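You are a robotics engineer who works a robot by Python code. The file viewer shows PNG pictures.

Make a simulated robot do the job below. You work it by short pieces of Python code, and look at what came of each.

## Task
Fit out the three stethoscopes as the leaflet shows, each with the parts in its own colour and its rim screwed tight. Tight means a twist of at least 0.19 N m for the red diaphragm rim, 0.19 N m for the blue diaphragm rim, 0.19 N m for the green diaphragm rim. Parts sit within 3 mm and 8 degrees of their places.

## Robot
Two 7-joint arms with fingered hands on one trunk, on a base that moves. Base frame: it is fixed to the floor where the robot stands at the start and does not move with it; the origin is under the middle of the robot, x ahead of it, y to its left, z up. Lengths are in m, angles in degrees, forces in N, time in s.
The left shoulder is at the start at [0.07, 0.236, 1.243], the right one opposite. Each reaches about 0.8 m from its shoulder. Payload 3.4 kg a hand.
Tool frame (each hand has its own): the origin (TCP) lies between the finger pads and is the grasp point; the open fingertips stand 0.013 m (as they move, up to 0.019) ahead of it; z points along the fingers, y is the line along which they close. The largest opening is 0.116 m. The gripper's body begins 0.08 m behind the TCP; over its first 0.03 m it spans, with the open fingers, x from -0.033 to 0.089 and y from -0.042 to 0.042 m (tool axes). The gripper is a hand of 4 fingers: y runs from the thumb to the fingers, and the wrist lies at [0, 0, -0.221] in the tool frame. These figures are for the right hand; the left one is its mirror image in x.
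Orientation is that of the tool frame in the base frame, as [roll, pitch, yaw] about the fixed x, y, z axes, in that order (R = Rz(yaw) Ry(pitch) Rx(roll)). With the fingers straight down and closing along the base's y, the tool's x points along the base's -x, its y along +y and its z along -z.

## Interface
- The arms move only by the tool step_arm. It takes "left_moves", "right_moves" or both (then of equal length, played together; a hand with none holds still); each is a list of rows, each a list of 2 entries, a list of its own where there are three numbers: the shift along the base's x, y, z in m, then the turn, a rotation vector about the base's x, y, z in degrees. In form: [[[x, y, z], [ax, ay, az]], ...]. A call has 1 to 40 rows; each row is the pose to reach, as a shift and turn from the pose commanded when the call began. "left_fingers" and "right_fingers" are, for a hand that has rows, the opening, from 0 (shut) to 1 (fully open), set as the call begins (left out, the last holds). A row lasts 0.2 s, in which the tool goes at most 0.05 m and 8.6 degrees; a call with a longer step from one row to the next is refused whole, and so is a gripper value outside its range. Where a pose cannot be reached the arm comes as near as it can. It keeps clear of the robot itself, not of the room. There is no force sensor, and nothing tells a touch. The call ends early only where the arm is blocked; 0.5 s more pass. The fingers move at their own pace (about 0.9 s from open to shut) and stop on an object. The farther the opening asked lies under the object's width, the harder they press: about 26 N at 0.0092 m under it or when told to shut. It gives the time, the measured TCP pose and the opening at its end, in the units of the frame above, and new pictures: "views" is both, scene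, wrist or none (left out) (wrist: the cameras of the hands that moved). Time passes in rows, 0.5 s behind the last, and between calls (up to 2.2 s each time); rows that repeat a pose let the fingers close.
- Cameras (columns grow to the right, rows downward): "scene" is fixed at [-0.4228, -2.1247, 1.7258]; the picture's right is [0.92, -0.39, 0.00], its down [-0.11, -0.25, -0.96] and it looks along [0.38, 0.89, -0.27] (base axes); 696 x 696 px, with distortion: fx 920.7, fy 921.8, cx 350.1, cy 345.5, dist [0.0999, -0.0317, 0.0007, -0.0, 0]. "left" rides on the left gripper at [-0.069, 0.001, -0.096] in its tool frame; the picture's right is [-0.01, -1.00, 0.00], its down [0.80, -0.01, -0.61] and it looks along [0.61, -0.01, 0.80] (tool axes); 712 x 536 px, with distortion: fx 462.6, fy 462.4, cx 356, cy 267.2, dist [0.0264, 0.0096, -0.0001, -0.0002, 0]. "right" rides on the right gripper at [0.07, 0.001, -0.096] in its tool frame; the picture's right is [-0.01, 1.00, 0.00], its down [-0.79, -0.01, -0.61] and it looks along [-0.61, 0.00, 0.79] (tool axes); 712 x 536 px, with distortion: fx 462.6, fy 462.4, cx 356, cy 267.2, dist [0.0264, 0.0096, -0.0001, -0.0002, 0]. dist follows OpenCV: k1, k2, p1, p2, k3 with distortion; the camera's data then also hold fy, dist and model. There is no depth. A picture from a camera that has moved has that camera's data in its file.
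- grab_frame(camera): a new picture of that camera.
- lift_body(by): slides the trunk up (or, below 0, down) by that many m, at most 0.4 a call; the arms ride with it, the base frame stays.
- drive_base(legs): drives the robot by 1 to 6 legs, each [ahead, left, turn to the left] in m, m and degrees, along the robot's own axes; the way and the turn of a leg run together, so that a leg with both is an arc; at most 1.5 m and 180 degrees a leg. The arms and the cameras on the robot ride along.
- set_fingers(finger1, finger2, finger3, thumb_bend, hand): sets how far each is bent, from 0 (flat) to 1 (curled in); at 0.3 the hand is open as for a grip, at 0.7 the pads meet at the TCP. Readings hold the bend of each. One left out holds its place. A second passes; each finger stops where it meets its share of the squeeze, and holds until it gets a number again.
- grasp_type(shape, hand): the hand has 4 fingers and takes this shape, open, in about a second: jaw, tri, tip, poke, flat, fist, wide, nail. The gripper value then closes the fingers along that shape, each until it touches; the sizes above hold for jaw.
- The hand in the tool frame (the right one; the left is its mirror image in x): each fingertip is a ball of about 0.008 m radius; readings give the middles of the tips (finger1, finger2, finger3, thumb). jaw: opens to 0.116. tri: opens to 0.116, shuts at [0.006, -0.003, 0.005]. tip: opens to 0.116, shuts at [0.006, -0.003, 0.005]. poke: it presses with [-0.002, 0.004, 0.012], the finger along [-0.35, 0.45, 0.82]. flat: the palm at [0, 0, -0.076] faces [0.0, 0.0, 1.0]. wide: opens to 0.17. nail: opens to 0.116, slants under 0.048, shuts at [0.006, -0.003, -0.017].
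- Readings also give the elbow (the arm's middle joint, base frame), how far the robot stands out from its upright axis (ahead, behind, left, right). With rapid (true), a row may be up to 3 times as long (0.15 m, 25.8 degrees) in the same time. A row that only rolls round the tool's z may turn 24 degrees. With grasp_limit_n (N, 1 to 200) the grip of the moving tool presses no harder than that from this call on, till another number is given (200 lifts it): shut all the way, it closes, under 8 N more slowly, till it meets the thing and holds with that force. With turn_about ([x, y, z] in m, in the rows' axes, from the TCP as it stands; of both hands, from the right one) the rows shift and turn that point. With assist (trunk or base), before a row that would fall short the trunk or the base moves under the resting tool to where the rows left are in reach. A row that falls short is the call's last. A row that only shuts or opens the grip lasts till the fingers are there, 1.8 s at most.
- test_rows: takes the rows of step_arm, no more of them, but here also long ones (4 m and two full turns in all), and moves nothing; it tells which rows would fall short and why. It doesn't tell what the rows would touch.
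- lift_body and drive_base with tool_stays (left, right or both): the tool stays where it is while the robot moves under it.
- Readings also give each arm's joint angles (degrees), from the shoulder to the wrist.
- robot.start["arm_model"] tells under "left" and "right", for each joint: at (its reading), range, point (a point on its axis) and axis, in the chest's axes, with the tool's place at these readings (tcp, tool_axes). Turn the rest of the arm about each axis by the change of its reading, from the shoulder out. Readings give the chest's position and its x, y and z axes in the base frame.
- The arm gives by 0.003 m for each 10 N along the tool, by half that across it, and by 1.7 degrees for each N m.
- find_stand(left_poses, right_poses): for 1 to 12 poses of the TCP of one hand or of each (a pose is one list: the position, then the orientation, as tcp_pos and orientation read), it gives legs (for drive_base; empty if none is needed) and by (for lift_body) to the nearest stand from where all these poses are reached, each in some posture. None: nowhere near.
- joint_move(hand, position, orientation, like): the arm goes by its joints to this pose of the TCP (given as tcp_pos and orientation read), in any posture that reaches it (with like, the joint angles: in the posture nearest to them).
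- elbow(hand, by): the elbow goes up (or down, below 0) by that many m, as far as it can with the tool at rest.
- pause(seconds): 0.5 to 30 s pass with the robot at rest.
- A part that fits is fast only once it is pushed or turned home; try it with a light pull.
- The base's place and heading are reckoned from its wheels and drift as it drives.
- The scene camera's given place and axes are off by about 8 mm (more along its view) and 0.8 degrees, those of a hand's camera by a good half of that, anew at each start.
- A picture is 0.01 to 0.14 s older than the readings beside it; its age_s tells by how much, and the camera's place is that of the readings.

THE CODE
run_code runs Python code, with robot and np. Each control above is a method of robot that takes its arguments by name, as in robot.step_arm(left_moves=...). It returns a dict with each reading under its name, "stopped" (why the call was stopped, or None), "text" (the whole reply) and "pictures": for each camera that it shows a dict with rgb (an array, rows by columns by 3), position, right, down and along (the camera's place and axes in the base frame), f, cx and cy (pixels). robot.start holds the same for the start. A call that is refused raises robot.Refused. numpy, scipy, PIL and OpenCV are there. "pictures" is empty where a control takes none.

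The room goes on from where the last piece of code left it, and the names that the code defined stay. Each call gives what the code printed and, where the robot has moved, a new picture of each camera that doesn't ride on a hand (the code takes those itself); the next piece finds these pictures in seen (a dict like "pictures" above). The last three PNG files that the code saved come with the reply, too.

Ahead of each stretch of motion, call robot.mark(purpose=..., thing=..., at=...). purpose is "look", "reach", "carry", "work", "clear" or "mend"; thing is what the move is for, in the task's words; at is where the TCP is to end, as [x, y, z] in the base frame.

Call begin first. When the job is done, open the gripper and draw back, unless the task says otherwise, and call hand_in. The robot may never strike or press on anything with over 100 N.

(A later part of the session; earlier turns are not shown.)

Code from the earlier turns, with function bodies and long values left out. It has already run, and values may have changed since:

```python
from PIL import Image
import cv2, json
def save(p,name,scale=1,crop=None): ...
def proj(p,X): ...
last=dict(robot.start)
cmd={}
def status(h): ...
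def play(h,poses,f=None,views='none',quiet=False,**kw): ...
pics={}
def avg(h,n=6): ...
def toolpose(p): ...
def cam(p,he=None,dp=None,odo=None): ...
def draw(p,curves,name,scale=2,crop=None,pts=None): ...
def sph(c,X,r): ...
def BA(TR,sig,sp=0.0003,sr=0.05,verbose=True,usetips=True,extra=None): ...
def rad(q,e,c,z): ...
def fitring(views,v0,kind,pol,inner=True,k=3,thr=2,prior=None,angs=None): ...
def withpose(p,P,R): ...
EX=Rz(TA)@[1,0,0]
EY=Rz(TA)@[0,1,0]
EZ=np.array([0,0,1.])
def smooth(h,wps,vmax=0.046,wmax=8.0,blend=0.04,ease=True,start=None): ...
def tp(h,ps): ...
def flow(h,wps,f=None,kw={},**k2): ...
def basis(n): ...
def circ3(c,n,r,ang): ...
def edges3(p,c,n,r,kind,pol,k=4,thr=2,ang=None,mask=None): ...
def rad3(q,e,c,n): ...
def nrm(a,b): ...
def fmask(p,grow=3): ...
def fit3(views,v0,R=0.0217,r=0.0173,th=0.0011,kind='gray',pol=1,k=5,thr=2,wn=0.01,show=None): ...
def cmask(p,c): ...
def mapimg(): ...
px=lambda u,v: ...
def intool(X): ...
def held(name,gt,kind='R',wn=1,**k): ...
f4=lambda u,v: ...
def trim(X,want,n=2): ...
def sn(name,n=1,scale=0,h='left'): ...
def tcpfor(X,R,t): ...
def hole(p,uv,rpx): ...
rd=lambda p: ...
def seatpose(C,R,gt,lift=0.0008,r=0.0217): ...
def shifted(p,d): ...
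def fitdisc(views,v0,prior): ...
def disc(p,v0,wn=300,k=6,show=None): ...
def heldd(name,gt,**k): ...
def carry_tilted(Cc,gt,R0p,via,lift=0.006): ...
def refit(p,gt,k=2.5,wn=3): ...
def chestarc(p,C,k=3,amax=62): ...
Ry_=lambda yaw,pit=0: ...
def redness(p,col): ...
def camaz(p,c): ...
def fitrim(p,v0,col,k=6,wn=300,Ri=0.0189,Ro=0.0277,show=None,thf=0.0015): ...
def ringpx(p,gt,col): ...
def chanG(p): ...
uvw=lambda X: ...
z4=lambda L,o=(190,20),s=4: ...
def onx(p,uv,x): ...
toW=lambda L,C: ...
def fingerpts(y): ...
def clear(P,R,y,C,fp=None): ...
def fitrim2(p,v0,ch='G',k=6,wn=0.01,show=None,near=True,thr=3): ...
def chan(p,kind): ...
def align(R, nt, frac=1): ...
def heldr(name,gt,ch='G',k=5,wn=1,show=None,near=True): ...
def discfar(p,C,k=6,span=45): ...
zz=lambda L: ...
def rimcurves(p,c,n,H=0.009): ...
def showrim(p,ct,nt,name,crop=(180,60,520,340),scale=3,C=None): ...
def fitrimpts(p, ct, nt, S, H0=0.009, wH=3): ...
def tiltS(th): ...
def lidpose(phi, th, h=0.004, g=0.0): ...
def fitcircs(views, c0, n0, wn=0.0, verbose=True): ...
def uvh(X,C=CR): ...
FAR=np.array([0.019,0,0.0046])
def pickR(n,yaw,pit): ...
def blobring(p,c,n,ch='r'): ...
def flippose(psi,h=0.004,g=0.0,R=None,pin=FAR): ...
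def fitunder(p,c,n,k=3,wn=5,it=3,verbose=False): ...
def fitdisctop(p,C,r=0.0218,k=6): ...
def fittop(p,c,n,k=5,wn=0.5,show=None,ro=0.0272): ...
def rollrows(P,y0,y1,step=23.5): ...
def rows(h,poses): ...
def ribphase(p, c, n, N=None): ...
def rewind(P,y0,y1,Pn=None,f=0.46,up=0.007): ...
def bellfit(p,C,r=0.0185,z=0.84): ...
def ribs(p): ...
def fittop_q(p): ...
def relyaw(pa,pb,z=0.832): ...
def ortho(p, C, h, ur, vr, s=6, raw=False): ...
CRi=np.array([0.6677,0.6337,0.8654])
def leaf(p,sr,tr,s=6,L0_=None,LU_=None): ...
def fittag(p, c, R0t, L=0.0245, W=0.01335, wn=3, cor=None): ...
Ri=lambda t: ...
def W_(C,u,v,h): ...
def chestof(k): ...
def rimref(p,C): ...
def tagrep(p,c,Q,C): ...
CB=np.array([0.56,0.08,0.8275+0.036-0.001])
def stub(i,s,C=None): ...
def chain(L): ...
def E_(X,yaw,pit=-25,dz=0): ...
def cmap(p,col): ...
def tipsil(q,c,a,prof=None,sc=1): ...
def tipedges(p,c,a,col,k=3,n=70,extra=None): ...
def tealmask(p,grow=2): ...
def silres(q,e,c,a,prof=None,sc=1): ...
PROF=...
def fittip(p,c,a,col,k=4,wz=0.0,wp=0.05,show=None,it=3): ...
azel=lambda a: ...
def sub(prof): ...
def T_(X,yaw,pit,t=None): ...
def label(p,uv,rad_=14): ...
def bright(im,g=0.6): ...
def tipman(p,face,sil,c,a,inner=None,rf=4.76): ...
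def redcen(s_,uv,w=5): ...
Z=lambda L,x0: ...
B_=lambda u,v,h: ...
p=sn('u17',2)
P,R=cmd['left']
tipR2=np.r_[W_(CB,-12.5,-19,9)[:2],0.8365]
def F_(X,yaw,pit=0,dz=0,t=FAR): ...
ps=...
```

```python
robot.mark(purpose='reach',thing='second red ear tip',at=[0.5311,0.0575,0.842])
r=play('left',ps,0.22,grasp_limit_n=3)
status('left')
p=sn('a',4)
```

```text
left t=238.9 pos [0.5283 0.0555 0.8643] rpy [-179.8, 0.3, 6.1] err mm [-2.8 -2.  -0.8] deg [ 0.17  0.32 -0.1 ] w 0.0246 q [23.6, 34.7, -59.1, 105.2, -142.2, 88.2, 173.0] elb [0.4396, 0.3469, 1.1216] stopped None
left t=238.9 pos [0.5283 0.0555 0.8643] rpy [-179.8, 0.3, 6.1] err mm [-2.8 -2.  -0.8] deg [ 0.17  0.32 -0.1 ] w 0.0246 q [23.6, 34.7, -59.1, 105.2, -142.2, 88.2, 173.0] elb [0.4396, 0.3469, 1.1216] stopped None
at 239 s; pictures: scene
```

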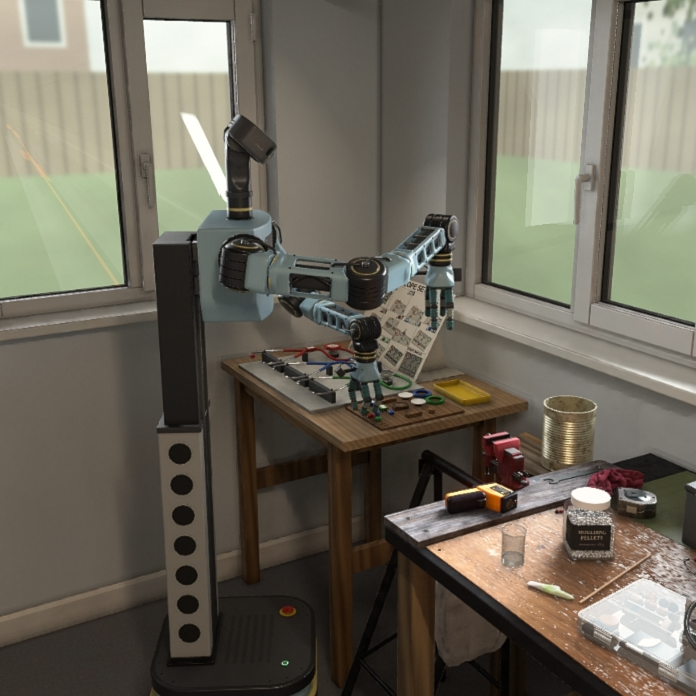

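```python
am=robot.start['arm_model']['left']
print([ (j['range']) for j in am['joints']] if 'joints' in am else am)
p=sn('a',4,1)
print(cmd['left'][0], last['left'].keys() if isinstance(last,dict) and 'left' in last else type(last))
```

```text
{'at': [74.09, 63.67, -49.17, 131.47, -77.28, 114.32, -21.96], 'range': [[-66.0, 170.0], [-23.0, 147.0], [-147.0, 147.0], [2.0, 144.0], [-164.0, 164.0], [-115.0, 115.0], [-172.0, 172.0]], 'point': [[0.0665, 0.1682, 0.0004], [0.0665, 0.2351, 0.0005], [0.1015, 0.3086, -0.0093], [0.207, 0.4706, -0.0195], [0.2649, 0.4014, 0.0265], [0.3349, 0.2269, 0.1116], [0.3352, 0.227, 0.0566]], 'axis': [[0.0, -1.0, -0.0008], [0.2715, -0.0008, 0.9625], [-0.4269, -0.8963, 0.1197], [0.3586, -0.2893, -0.8875], [-0.3392, 0.8453, -0.4127], [0.9273, 0.3744, 0.0046], [-0.0046, -0.0008, 1.0]], 'slides': [False, False, False, False, False, False, False], 'tcp': [0.3359, 0.2271, -0.1098], 'tool_axes': [[-1.0, -0.0005, -0.0046], [-0.0005, 1.0, 0.0008], [0.0046, 0.0008, -1.0]]}
[0.5311 0.0575 0.8651] <class 'dict'>
at 239 s; pictures: a.png
```

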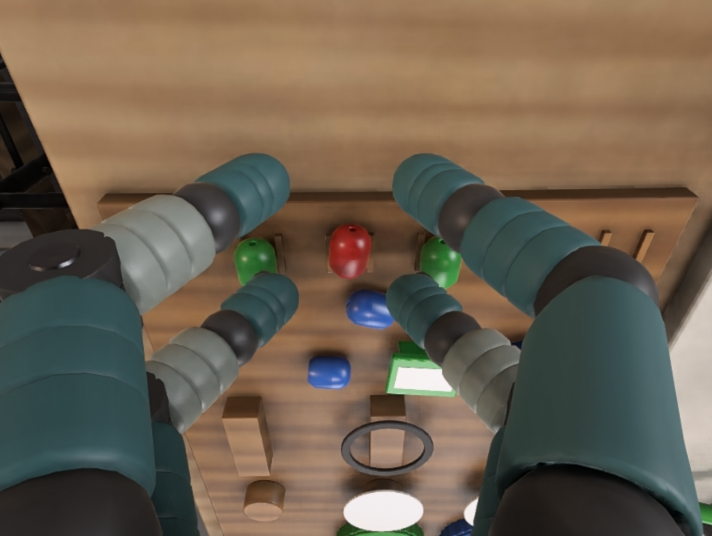

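```python
import dis
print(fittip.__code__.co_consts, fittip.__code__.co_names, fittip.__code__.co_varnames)
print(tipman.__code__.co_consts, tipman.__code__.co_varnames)
print(PROF)
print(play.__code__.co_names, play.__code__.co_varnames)
print(last.keys())
print(F_(tipR2,179,0,0.024))
```

```text
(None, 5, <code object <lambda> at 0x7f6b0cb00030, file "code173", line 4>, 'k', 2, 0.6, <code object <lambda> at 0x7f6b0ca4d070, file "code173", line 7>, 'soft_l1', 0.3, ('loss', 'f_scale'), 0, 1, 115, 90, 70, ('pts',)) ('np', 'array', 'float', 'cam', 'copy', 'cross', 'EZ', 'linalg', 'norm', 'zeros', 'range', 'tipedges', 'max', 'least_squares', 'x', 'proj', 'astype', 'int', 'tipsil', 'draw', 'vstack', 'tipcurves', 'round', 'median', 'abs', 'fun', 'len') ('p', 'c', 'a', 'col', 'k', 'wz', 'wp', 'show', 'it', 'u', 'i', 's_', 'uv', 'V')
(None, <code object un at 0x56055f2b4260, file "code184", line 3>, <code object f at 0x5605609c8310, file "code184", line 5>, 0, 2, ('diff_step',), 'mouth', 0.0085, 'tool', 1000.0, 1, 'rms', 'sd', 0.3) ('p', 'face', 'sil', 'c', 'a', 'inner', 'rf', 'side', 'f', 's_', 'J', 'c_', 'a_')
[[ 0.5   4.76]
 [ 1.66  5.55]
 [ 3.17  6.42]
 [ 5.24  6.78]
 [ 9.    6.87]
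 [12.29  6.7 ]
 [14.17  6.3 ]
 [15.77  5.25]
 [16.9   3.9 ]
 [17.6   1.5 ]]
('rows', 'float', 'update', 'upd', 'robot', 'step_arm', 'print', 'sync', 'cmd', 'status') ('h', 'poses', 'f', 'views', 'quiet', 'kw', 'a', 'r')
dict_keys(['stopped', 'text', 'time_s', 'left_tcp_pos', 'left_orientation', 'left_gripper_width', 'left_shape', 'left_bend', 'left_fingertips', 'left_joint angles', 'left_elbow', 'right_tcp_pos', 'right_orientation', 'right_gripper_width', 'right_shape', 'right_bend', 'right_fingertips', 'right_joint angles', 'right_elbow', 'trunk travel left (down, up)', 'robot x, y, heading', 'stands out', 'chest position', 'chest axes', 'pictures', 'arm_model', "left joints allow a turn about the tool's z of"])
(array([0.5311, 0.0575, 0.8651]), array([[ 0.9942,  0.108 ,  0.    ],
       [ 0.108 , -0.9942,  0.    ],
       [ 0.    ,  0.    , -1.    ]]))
at 239 s; pictures: none, as the robot has not moved
```

```python
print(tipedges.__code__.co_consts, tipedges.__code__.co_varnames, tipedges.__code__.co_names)
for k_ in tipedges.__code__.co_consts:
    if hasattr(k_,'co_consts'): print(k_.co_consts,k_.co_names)
print(last["left joints allow a turn about the tool's z of"], last['trunk travel left (down, up)'])
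print(EX, azel(EX))
```

```text
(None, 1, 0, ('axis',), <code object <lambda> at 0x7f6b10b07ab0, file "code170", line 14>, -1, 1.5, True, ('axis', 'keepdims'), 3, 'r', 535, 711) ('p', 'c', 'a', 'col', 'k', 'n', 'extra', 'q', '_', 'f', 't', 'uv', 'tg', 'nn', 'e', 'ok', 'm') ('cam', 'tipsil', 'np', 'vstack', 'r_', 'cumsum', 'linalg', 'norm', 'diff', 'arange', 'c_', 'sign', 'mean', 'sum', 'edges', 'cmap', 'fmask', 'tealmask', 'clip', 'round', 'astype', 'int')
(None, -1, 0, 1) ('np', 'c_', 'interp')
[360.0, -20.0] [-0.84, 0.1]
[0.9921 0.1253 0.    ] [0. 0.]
at 239 s; pictures: none, as the robot has not moved
```

```python
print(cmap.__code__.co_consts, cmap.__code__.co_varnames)
for col in ['r']:
    out=fittip(p,tipR2,EX,col,k=8,show='a')
    print(out)
```

```text
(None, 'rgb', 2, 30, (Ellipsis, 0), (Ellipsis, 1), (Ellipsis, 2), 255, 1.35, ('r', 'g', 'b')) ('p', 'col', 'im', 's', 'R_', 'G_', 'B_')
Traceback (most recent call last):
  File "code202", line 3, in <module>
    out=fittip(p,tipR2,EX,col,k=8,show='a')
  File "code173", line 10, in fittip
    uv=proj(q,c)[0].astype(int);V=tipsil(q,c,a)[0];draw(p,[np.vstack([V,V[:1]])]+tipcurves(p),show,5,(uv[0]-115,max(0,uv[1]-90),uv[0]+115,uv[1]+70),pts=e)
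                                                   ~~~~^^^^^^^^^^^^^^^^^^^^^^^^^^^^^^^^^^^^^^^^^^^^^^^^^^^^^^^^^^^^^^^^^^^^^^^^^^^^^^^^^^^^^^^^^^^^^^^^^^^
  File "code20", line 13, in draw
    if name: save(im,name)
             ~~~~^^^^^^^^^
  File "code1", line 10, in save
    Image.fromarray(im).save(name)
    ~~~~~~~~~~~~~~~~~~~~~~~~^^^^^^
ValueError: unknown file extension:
at 239 s; pictures: none, as the robot has not moved
```

```python
out=fittip(p,tipR2,EX,'r',k=8,show='a.png')
print(out)
```

```text
(array([0.5491, 0.0613, 0.8344]), array([0.9967, 0.0033, 0.0811]), array([ 0.28, 70.  ]))
at 239 s; pictures: a.png
```

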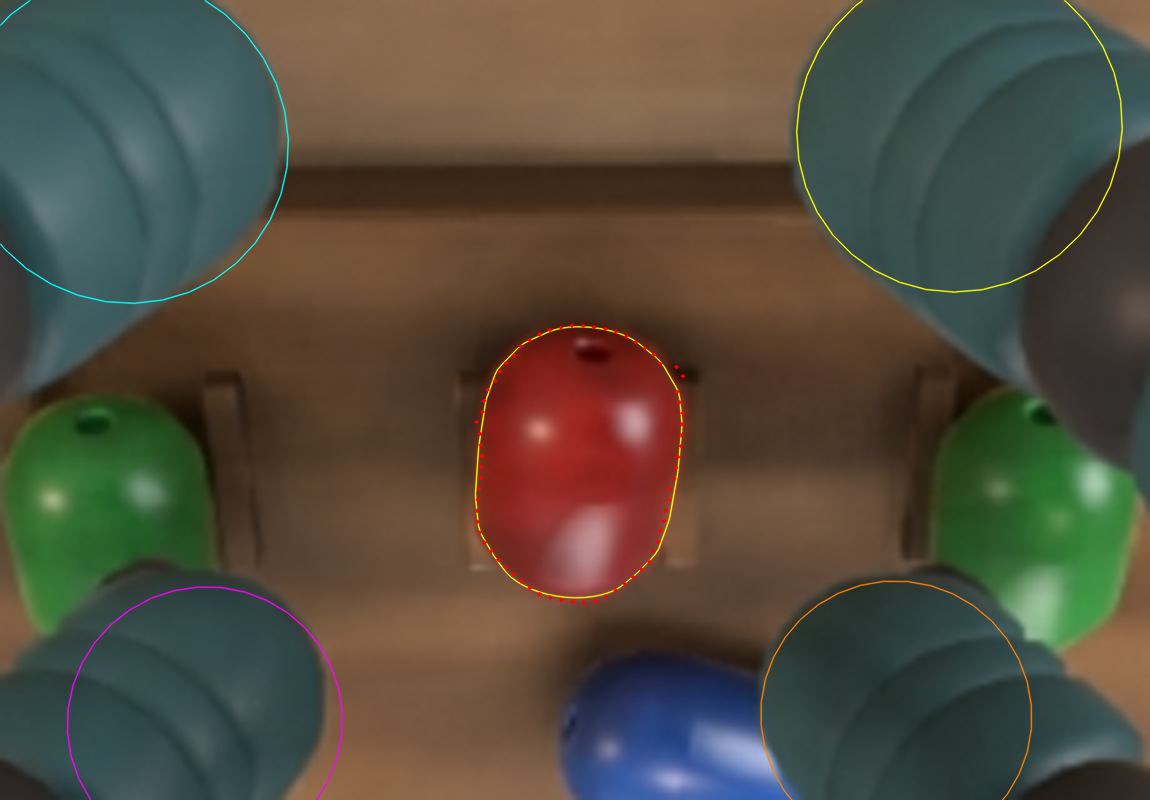

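```python
c2,a2,_=out
q=cam(p); 
cp=np.array(p['position']); d=(c2-cp); c2b=cp+d*(0.8355-cp[2])/d[2]; print(c2b)
ah=np.array([a2[0],a2[1],0]);ah/=np.linalg.norm(ah)
G2=c2b-ah*0.001; G2[2]=0.8360
yaw2=180+azel(ah)[0]; print(yaw2,G2)
r=play('left',[F_(G2,yaw2,0,0.016),F_(G2,yaw2,0,0.011)],0.15)
p=sn('a',4)
out=fittip(p,c2b,a2,'r',k=8,show='a.png');print(out, azel(out[1]), intool(out[0]))
```

```text
[0.5484 0.0612 0.8355]
173.0 [0.5474 0.0612 0.836 ]
left t=240.0 pos [0.5269 0.0607 0.851 ] rpy [-179.7, 0.3, 0.4] err mm [-1.5 -0.4 -0.6] deg [0.3 0.3 0.2] w 0.0197 q [23.5, 35.3, -60.8, 103.7, -142.4, 85.5, 167.4] elb [0.4408, 0.3488, 1.1197] stopped None
(array([0.5503, 0.0603, 0.8325]), array([ 0.9843, -0.013 ,  0.1763]), array([ 0.42, 70.  ])) [-8.  10.2] [0.022  0.0009 0.0191]
at 240 s; pictures: scene, a.png
```

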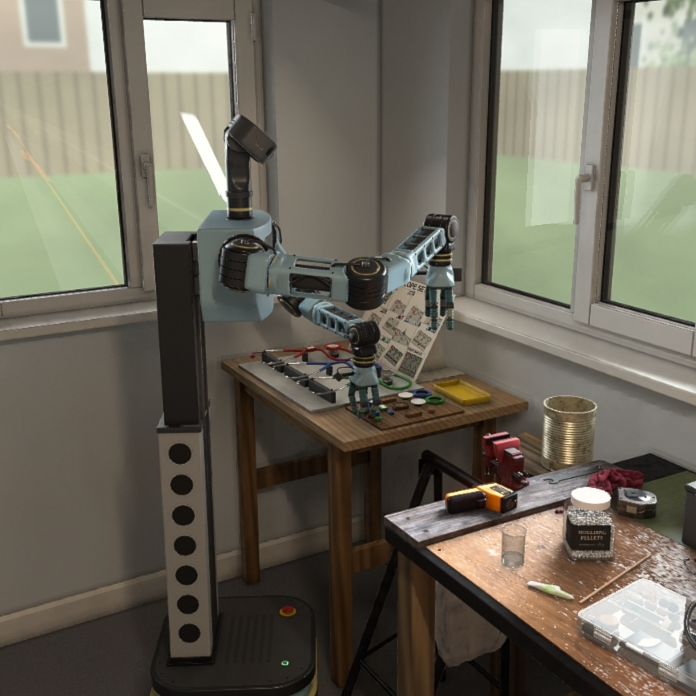

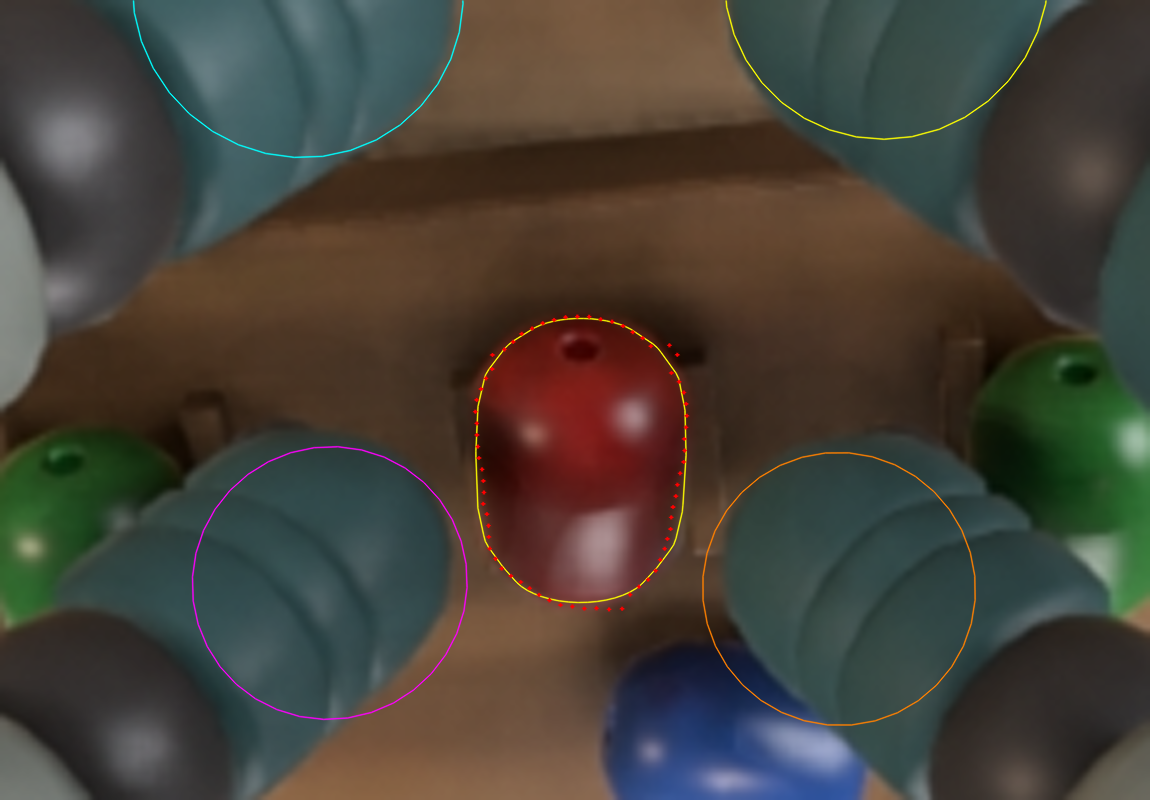

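```python
G2=G2+np.array([0.0003,-0.0003,0.0003])
r=play('left',[F_(G2,yaw2,0,0.004),F_(G2,yaw2,0,0.0)],0.15)
r=play('left',[F_(G2,yaw2,0,0.0)],0.085,grasp_limit_n=3)
print(last['left_fingertips'])
p=sn('a',4)
out=fittip(p,c2b,ah,'r',k=8,show='a.png');print(out, azel(out[1]), intool(out[0]))
```

```text
left t=241.4 pos [0.526  0.061  0.8422] rpy [-179.8, 0.2, 0.5] err mm [-2.7  0.2  1.3] deg [0.2 0.2 0.3] w 0.0174 q [23.1, 34.7, -61.2, 102.1, -143.1, 84.1, 167.1] elb [0.4399, 0.3453, 1.1195] stopped None
left t=242.1 pos [0.5261 0.0612 0.8419] rpy [-179.8, 0.2, 0.4] err mm [-2.6  0.4  1. ] deg [0.2 0.2 0.2] w 0.0119 q [23.1, 34.7, -61.2, 102.0, -143.2, 84.1, 167.0] elb [0.4399, 0.3453, 1.1195] stopped None
[[-0.0188, 0.0103, 0.0028], [0.0188, 0.014, 0.004], [0.019, -0.0132, 0.0038], [-0.0188, -0.0117, 0.0045]]
(array([0.5525, 0.0605, 0.8295]), array([0.9669, 0.0133, 0.2548]), array([ 0.65, 63.  ])) [-6.4 14.8] [0.0239 0.0004 0.0114]
at 242 s; pictures: scene, a.png
```

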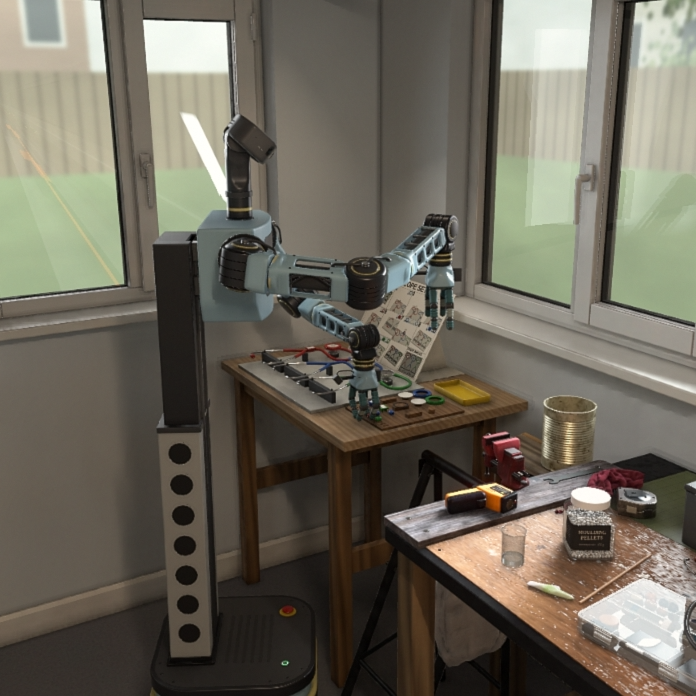

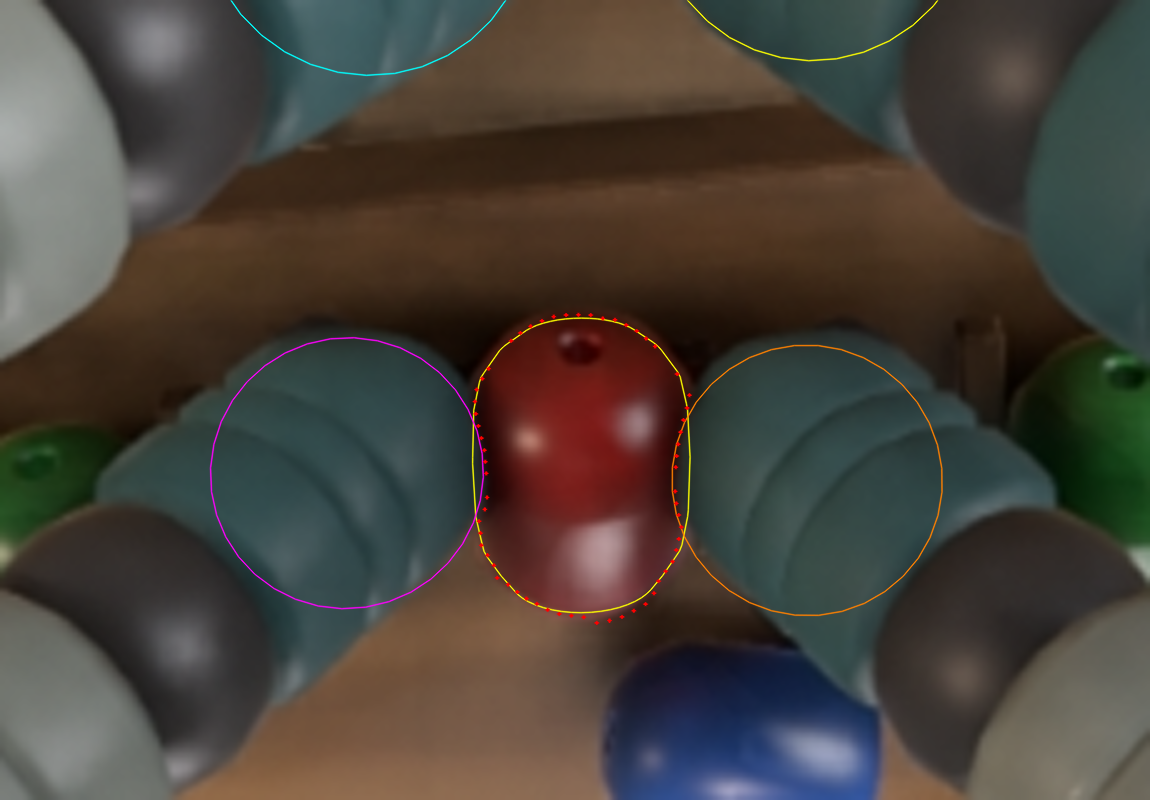

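```python
p_grip=p; lg=dict(last)
print(stub(0,-1), uvh(stub(0,-1),CRi) if np.shape(stub(0,-1))==(3,) else None)
Ph,Rh=F_(W_(CRi,-278.5,-21,54),90,0)
P0,R0=cmd['left']
def carry_path(P0,y0,Ph,y1,zc=0.925,via=(0.50,0.36)):
    L1=np.linalg.norm(np.array(via)-P0[:2]);L2=np.linalg.norm(Ph[:2]-np.array(via))
    ym=y0+(y1-y0)*L1/(L1+L2)
    return smooth('left',[(P0+np.array([0,0,0.03]),Ry_(y0)),(np.array([P0[0]-0.003,P0[1]+0.06,zc-0.015]),Ry_(y0+(ym-y0)*0.15)),(np.array([via[0],via[1],zc]),Ry_(ym)),(Ph+np.array([0.01,-0.025,0.025]),Ry_(y1+(ym-y1)*0.05)),(Ph,Ry_(y1))],blend=0.02)
ps=carry_path(P0,yaw2,Ph,90)
print(len(ps)); 
for P,R in ps: print(np.round(P,4))
print(tp('left',ps))
```

```text
[0.3945 0.5624 0.8654] [-280.   -36.5   36. ]
15
[0.5286 0.0615 0.8647]
[0.5271 0.0928 0.8917]
[0.5245 0.1312 0.9106]
[0.5199 0.1746 0.9134]
[0.5152 0.2181 0.9161]
[0.5106 0.2616 0.9188]
[0.506  0.3039 0.9215]
[0.5013 0.3474 0.9242]
[0.4869 0.3882 0.9234]
[0.4685 0.4278 0.9212]
[0.4501 0.4675 0.9189]
[0.4317 0.5071 0.9167]
[0.4133 0.5468 0.9144]
[0.3971 0.5831 0.9017]
[0.3916 0.5968 0.888 ]
every row is in reach
at 245 s; pictures: scene
```

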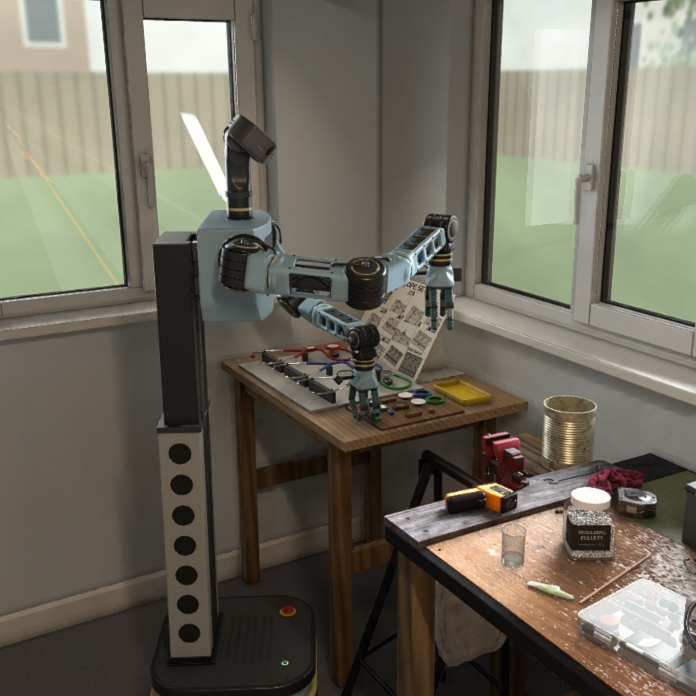

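```python
p_grip=sn('a',4); lg=dict(last); print(last['left_fingertips'])
robot.mark(purpose='carry',thing='second red ear tip',at=[float(x) for x in np.round(F_(W_(CRi,-278.5,-27,39),90,0)[0],4)])
ps2=[(P0+np.array([0,0,0.007]),R0)]+ps
r=play('left',ps2,0.085,grasp_limit_n=2)
print(last['left_fingertips'])
p=sn('a',4)
def crop2(pa,pb,box,s=4,name='b.png'):
    A=[cv2.resize(np.clip(x['rgb'],0,255).astype(np.uint8)[box[1]:box[3],box[0]:box[2]],None,fx=s,fy=s,interpolation=cv2.INTER_CUBIC) for x in (pa,pb)]
    Image.fromarray(np.hstack(A)).save(name)
save(p,'a.png')
crop2(p_grip,p,(290,200,420,380),5)
```

```text
[[-0.0188, 0.0103, 0.0028], [0.0188, 0.014, 0.004], [0.019, -0.0132, 0.0038], [-0.0188, -0.0117, 0.0045]]
left t=251.3 pos [0.3887 0.5962 0.8878] rpy [180.0, 0.2, -82.8] err mm [-2.9 -0.6 -0.2] deg [ 0.2   0.03 -0.  ] w 0.0131 q [-26.8, 111.1, -77.2, 100.3, -120.3, -17.2, 64.2] elb [0.4199, 0.4961, 1.3942] stopped None
[[-0.0193, 0.0111, 0.003], [0.0189, 0.0129, 0.0033], [0.019, -0.0132, 0.0038], [-0.0188, -0.0117, 0.0045]]
at 251 s; pictures: scene, a.png, b.png
```

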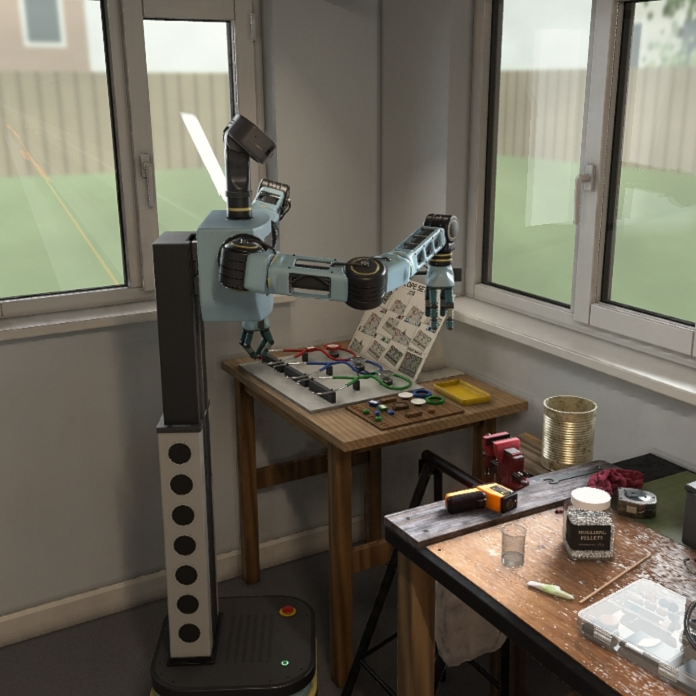

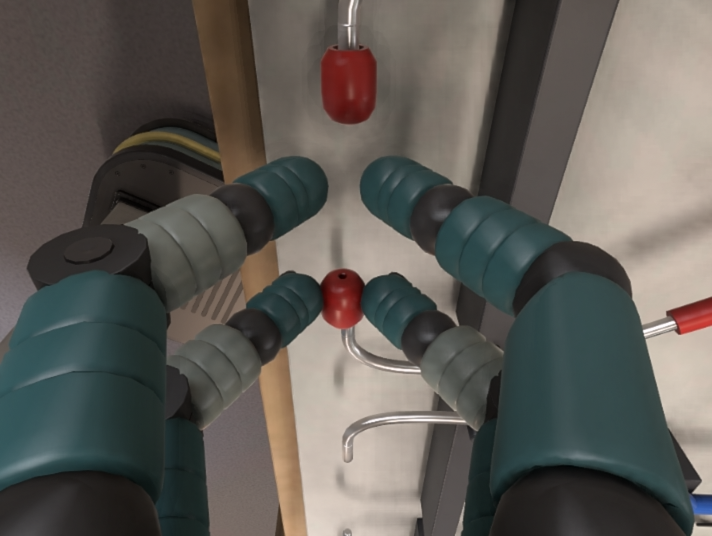

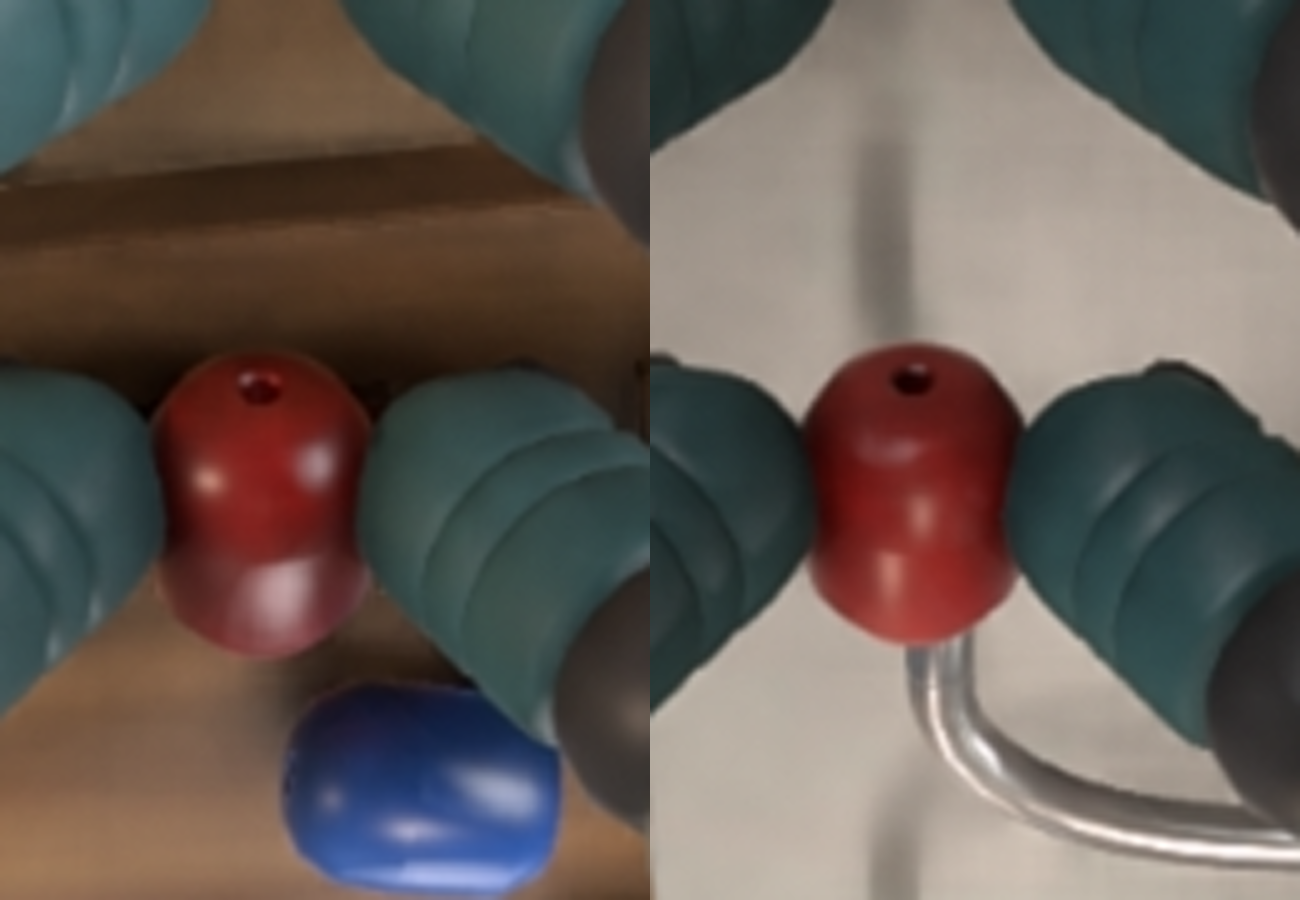

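```python
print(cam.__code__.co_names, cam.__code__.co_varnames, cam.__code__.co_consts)
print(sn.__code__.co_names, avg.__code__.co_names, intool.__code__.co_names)
print(p.keys())
q=cam(p); print(np.array(q['position'])-np.array(p['position']))
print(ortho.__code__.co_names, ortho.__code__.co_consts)
im=ortho(p,CRi,37.8,(-310,-240),(-80,70),7)
print(type(im))
```

```text
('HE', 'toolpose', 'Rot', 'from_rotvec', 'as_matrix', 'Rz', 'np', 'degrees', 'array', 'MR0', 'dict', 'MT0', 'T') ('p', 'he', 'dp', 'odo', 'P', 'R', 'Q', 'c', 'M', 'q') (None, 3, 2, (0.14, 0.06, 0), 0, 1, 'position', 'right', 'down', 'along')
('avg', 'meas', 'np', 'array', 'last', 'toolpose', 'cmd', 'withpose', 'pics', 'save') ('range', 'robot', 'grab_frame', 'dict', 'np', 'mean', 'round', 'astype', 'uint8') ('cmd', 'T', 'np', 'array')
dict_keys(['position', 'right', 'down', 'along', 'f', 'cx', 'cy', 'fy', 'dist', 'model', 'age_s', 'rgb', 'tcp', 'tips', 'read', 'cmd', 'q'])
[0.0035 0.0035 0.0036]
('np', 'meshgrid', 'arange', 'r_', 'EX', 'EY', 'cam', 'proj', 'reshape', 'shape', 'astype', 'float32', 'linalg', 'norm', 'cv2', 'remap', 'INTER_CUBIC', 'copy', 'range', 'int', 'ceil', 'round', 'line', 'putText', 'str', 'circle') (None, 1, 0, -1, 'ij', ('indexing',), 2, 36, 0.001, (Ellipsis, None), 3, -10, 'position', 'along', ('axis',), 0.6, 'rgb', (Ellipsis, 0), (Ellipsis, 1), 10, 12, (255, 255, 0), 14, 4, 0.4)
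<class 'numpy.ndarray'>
at 251 s; pictures: none, as the robot has not moved
```

```python
print(p['tcp'],p['read'],p['cmd'],sep='\n')
print(toolpose(p))
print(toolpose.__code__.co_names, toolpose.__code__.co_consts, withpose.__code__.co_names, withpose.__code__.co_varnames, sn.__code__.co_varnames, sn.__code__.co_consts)
print(p_grip['tcp'][0],p_grip['read'][0],p_grip['cmd'][0])
Image.fromarray(im).save('a.png')
```

```text
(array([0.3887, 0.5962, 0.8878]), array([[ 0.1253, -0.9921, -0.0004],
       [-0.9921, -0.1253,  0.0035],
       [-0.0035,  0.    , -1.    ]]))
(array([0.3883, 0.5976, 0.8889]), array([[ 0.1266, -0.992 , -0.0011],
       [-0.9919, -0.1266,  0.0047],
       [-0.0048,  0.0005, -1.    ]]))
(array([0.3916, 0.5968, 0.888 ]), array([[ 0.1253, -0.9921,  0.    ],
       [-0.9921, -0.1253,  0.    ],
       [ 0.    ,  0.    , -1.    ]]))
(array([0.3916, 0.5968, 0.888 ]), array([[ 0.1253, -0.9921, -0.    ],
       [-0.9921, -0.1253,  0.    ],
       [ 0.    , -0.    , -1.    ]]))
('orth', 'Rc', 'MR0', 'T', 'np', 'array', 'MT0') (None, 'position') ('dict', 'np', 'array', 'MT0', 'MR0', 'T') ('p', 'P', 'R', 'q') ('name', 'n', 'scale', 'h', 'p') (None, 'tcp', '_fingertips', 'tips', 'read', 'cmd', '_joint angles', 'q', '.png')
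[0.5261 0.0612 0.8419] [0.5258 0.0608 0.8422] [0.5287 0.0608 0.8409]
at 251 s; pictures: a.png
```

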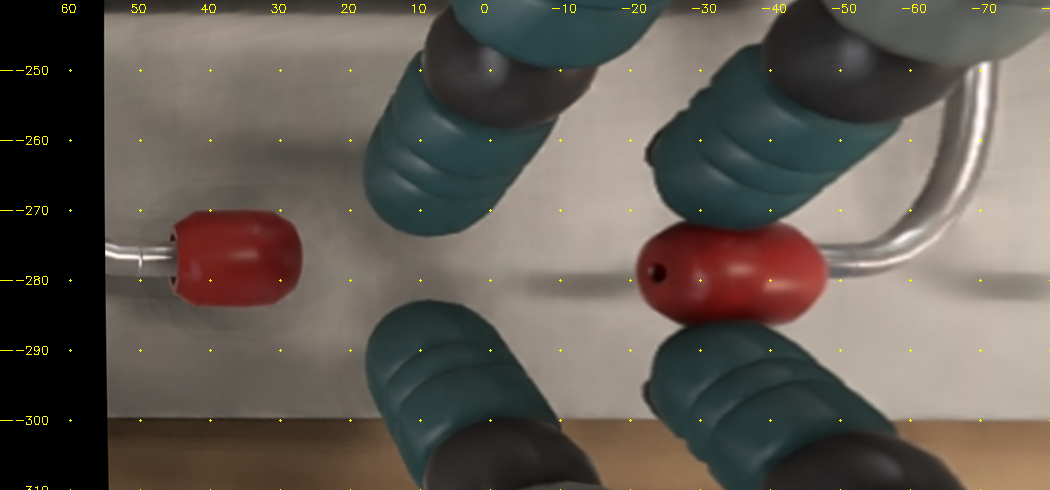

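```python
P,R=cmd['left']
c0=P+R@np.array([0.0205,0,0.0075])
o1=fittip(p,c0,-EY,'r',k=8,show='a.png',wp=0.02);print('held',intool(o1[0])*1000,uvh(o1[0],CRi),azel(o1[1]),o1[2])
o2=fittip(p,W_(CRi,-277,36.5,37.8),EY,'r',k=8,show='b.png',wp=0.02);print('mounted',uvh(o2[0],CRi),azel(o2[1]),o2[2])
q=cam(p);print(intool(q['position'])*1000, uvh(q['position'],CRi))
```

```text
held [24.3305  0.2468 12.953 ] [-278.7  -26.3   45.6] [-88.7  13.2] [ 0.29 65.  ]
mounted [-276.9   35.8   36.5] [ 90.9 -11.8] [ 0.27 70.  ]
[-72.0036  -2.9025 -99.5759] [-275.6   70.   158.2]
at 251 s; pictures: a.png, b.png
```

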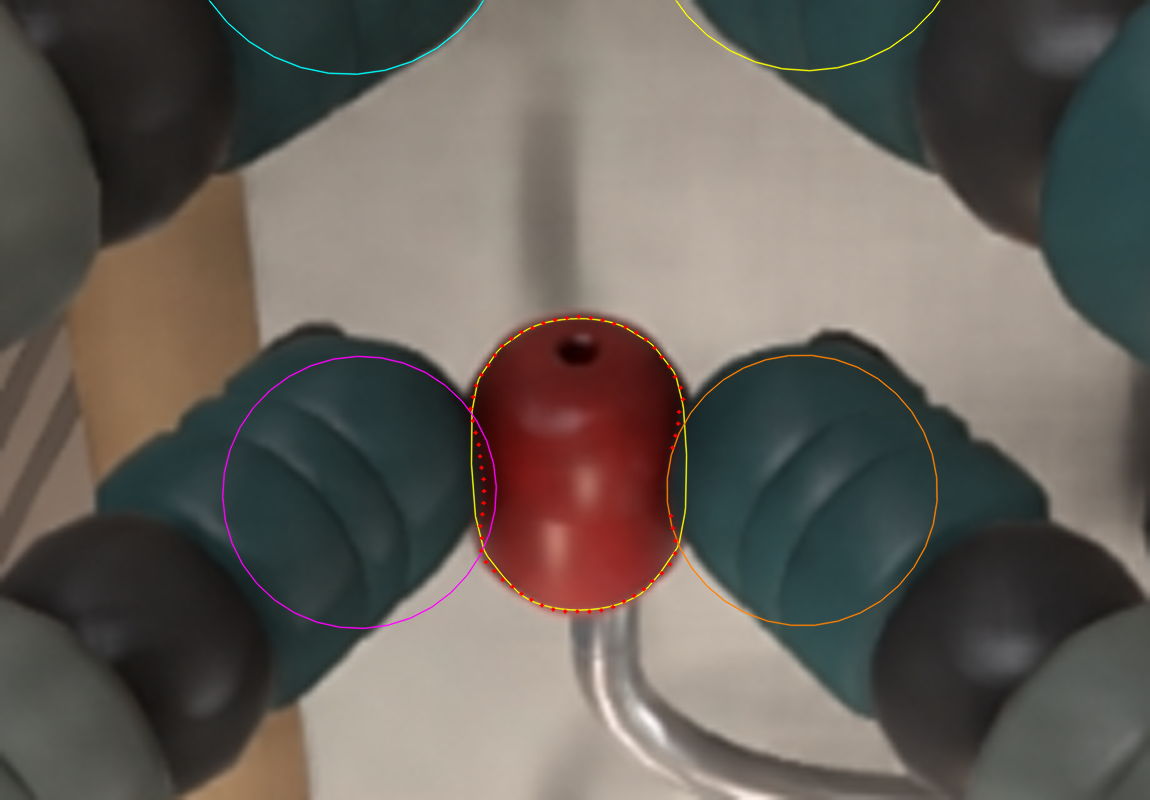

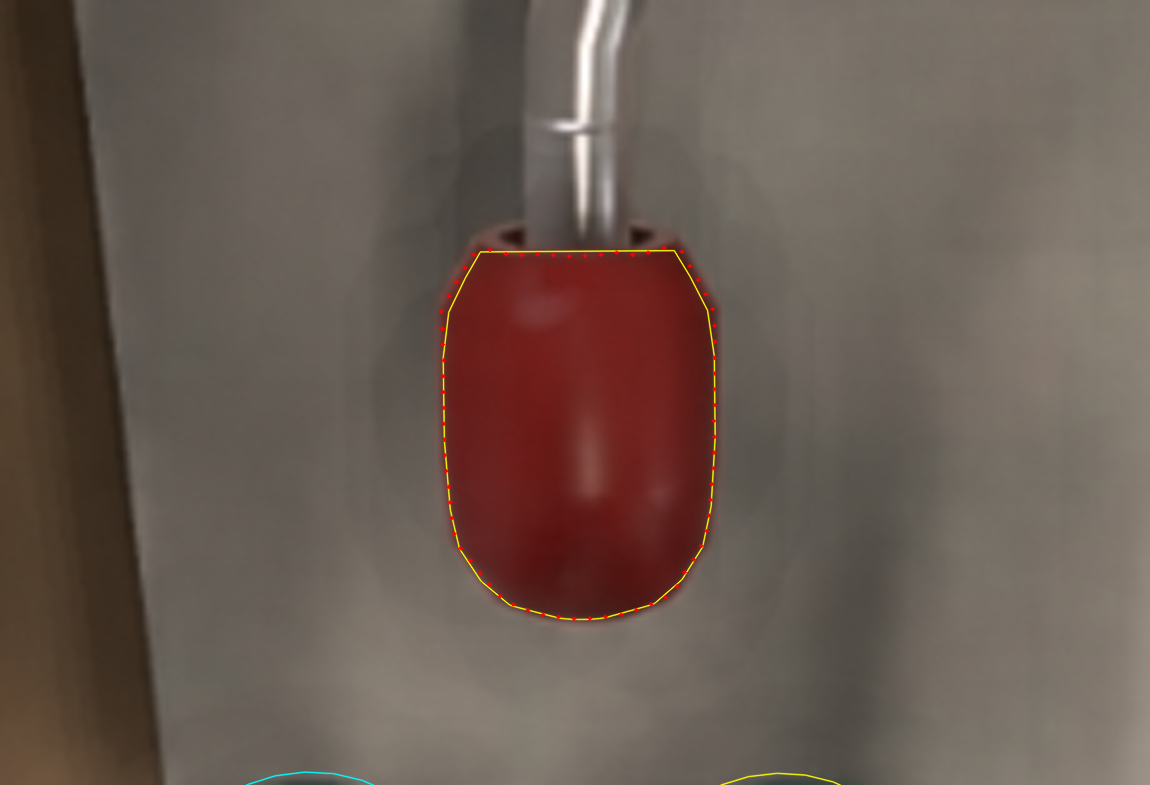

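```python
from scipy.optimize import least_squares
from scipy import ndimage as ndi
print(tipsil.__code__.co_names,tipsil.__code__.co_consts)
def tippts(c,a,n=48):
    a=a/np.linalg.norm(a);e1=np.cross(a,EZ);e1/=np.linalg.norm(e1);e2=np.cross(a,e1)
    th=np.linspace(0,2*np.pi,n,endpoint=False)
    return np.vstack([c+a*(0.009-s*1e-3)+r*1e-3*(np.outer(np.cos(th),e1)+np.outer(np.sin(th),e2)) for s,r in PROF])
def hullof(q,c,a):
    from scipy.spatial import ConvexHull
    uv=proj(q,tippts(c,a));return uv[ConvexHull(uv).vertices]
def sdist(V,X):
    A=V;B=np.roll(V,-1,0);d=B-A;n=np.c_[d[:,1],-d[:,0]];n/=np.linalg.norm(n,axis=1,keepdims=True)
    if ((V.mean(0)-A)*n).sum(1).mean()>0:n=-n
    return ((X[:,None]-A[None])*n[None]).sum(2).max(1)
print(np.abs(sdist(hullof(q,o1[0],o1[1]),tipsil(q,o1[0],o1[1])[0])).max())
def lin(p): return (p['rgb'].astype(float)/255)**1.0
def cleanedges(p,c,a,col,k=4,n=90):
    q=cam(p);V=hullof(q,c,a);V=np.vstack([V,V[:1]]);s=np.r_[0,np.cumsum(np.linalg.norm(np.diff(V,axis=0),axis=1))]
    t=np.linspace(0,s[-1],n,endpoint=False);f=lambda t:np.c_[np.interp(t%s[-1],s,V[:,0]),np.interp(t%s[-1],s,V[:,1])]
    U=f(t);T=f(t+2)-f(t-2);T/=np.linalg.norm(T,axis=1,keepdims=True);N=np.c_[T[:,1],-T[:,0]]
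    N*=np.sign(((U-U.mean(0))*N).sum(1))[:,None]
    im=p['rgb'].astype(float);ds=np.arange(-k,k+.01,0.2);out=[]
    for u,nn in zip(U,N):
        X=u+ds[:,None]*nn;pr=np.stack([ndi.map_coordinates(im[...,i],[X[:,1],X[:,0]],order=3,mode='nearest',prefilter=False) for i in range(3)],1)
        o=pr[-4:].mean(0);i_=pr[:4].mean(0)
        if o[1]>o[0]*1.08 or o.sum()<150 or np.linalg.norm(o-i_)<40: continue
        w=(pr-i_)@(o-i_)/((o-i_)@(o-i_));g=np.gradient(w);j=g.argmax()
        if j<4 or j>len(ds)-5: continue
        jj=slice(max(0,j-5),j+6);gg=np.clip(g[jj]-0.5*g[j],0,None)
        out.append(u+nn*(ds[jj]*gg).sum()/gg.sum())
    return np.array(out)
def holepx(p,uv0,r=5):
    im=p['rgb'].astype(float).max(2);u,v=np.round(uv0).astype(int);sub=im[v-r:v+r+1,u-r-2:u+r+3]
    th=(np.percentile(sub,75)+sub.min())/2;w=np.clip(th-sub,0,None);yy,xx=np.mgrid[v-r:v+r+1,u-r-2:u+r+3]
    return np.array([(w*xx).sum(),(w*yy).sum()])/w.sum()
def tipfit2(p,c,a,col,hole=None,hs=17.0,wp=0.02,wa=0.01,show=None,it=3,k=4,fixel=None):
    q=cam(p);c=np.array(c,float);c00=c.copy();az,el=np.radians(azel(a));el0=el
    mk=lambda az,el:np.cos(el)*(np.cos(az)*EX+np.sin(az)*EY)+np.sin(el)*EZ
    for i in range(it):
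        E=cleanedges(p,c,mk(az,el),col,k if i==0 else 3)
        def f(x):
            cc=c00+x[:3]*1e-3;aa=mk(x[3],x[4]);r=[sdist(hullof(q,cc,aa),E),wp*x[:3],[wa*np.degrees(x[4]-el0)]]
            if hole is not None: r.append(3*(proj(q,cc+aa*(0.009-hs*1e-3))[0]-hole))
            return np.concatenate(r)
        s_=least_squares(f,np.r_[(c-c00)*1e3,az,el],loss='soft_l1',f_scale=0.3,diff_step=None,x_scale=[1,1,1,.05,.05]);c=c00+s_.x[:3]*1e-3;az,el=s_.x[3:]
    a=mk(az,el)
    if show:
        uv=proj(q,c)[0].astype(int);V=hullof(q,c,a);draw(p,[np.vstack([V,V[:1]])],show,6,(uv[0]-70,max(0,uv[1]-60),uv[0]+70,uv[1]+60),pts=np.vstack([E,proj(q,c+a*(0.009-hs*1e-3))]))
    return c,a,(round(float(np.median(np.abs(s_.fun[:len(E)]))),2),len(E))
hp=holepx(p,(342,276));print(hp)
for hs in (None,16.5,17.2):
    o=tipfit2(p,o1[0],-EY,'r',None if hs is None else hp,hs or 17,show='a.png');print(hs,'held',intool(o[0])*1000,uvh(o[0],CRi),azel(o[1]),o[2])
o2=tipfit2(p,W_(CRi,-277,36.5,37.8),EY,'r',show='b.png');print('mounted',uvh(o2[0],CRi),azel(o2[1]),o2[2])
```

```text
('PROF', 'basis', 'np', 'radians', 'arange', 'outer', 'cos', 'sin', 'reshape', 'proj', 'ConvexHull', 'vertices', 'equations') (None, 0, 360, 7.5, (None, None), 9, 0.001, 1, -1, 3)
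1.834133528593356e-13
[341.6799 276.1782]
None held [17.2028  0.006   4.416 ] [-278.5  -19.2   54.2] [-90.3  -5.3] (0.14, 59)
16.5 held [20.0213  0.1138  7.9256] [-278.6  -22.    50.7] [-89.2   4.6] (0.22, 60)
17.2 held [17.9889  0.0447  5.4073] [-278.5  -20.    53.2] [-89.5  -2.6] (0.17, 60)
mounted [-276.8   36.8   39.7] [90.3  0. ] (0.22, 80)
at 251 s; pictures: a.png, b.png
```

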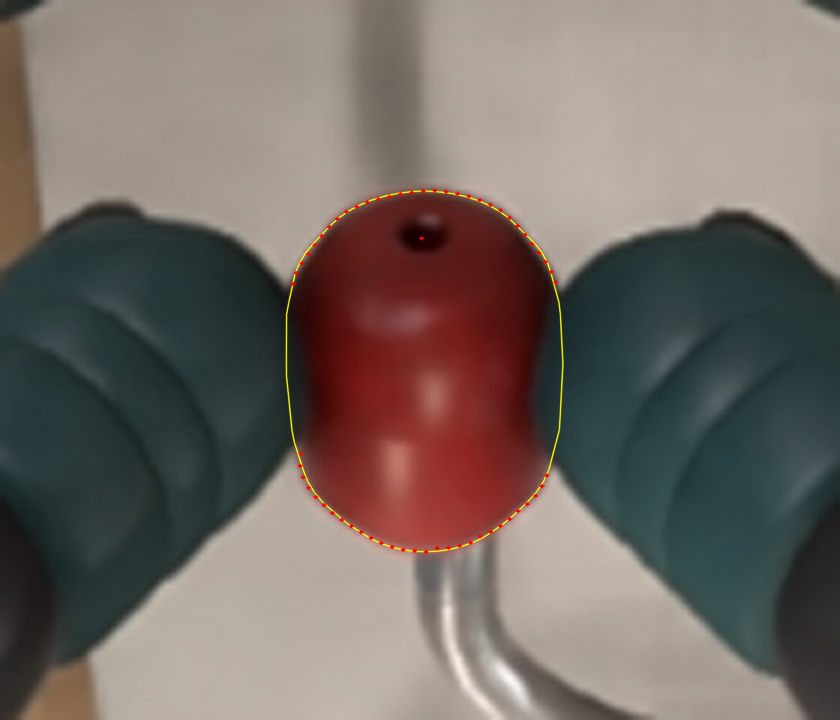

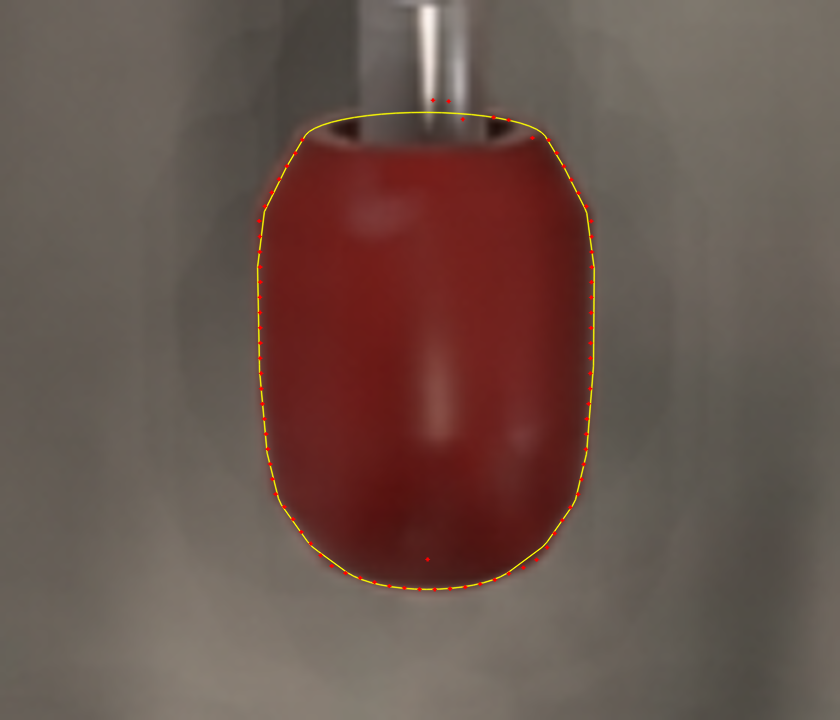

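```python
p_hi=p
r=play('left',[F_(W_(CRi,-277.5,-22,45),90,0),F_(W_(CRi,-277.2,-23,40.7),90,0)],0.085)
p=sn('a',4)
P,R=cmd['left']
hp=holepx(p,(342,276));print(hp)
o=tipfit2(p,P+R@np.array([.018,0,.0054]),-EY,'r',hp,17.2);print('held',intool(o[0])*1000,uvh(o[0],CRi),azel(o[1]),o[2])
Image.fromarray(ortho(p,CRi,37.8,(-300,-250),(-75,60),9)).save('a.png')
crop2(p_hi,p,(290,240,420,400),5)
```

```text
left t=252.6 pos [0.3907 0.5962 0.8738] rpy [180.0, 0.3, -82.7] err mm [-2.5  1.2 -0.9] deg [0.3  0.04 0.1 ] w 0.0131 q [-27.4, 108.6, -75.3, 98.5, -120.9, -15.6, 64.7] elb [0.4222, 0.4994, 1.3858] stopped None
[341.7251 276.1402]
held [18.0362  0.0329  5.424 ] [-277.2  -22.    39.9] [-89.6  -2.1] (0.27, 60)
at 253 s; pictures: scene, a.png, b.png
```

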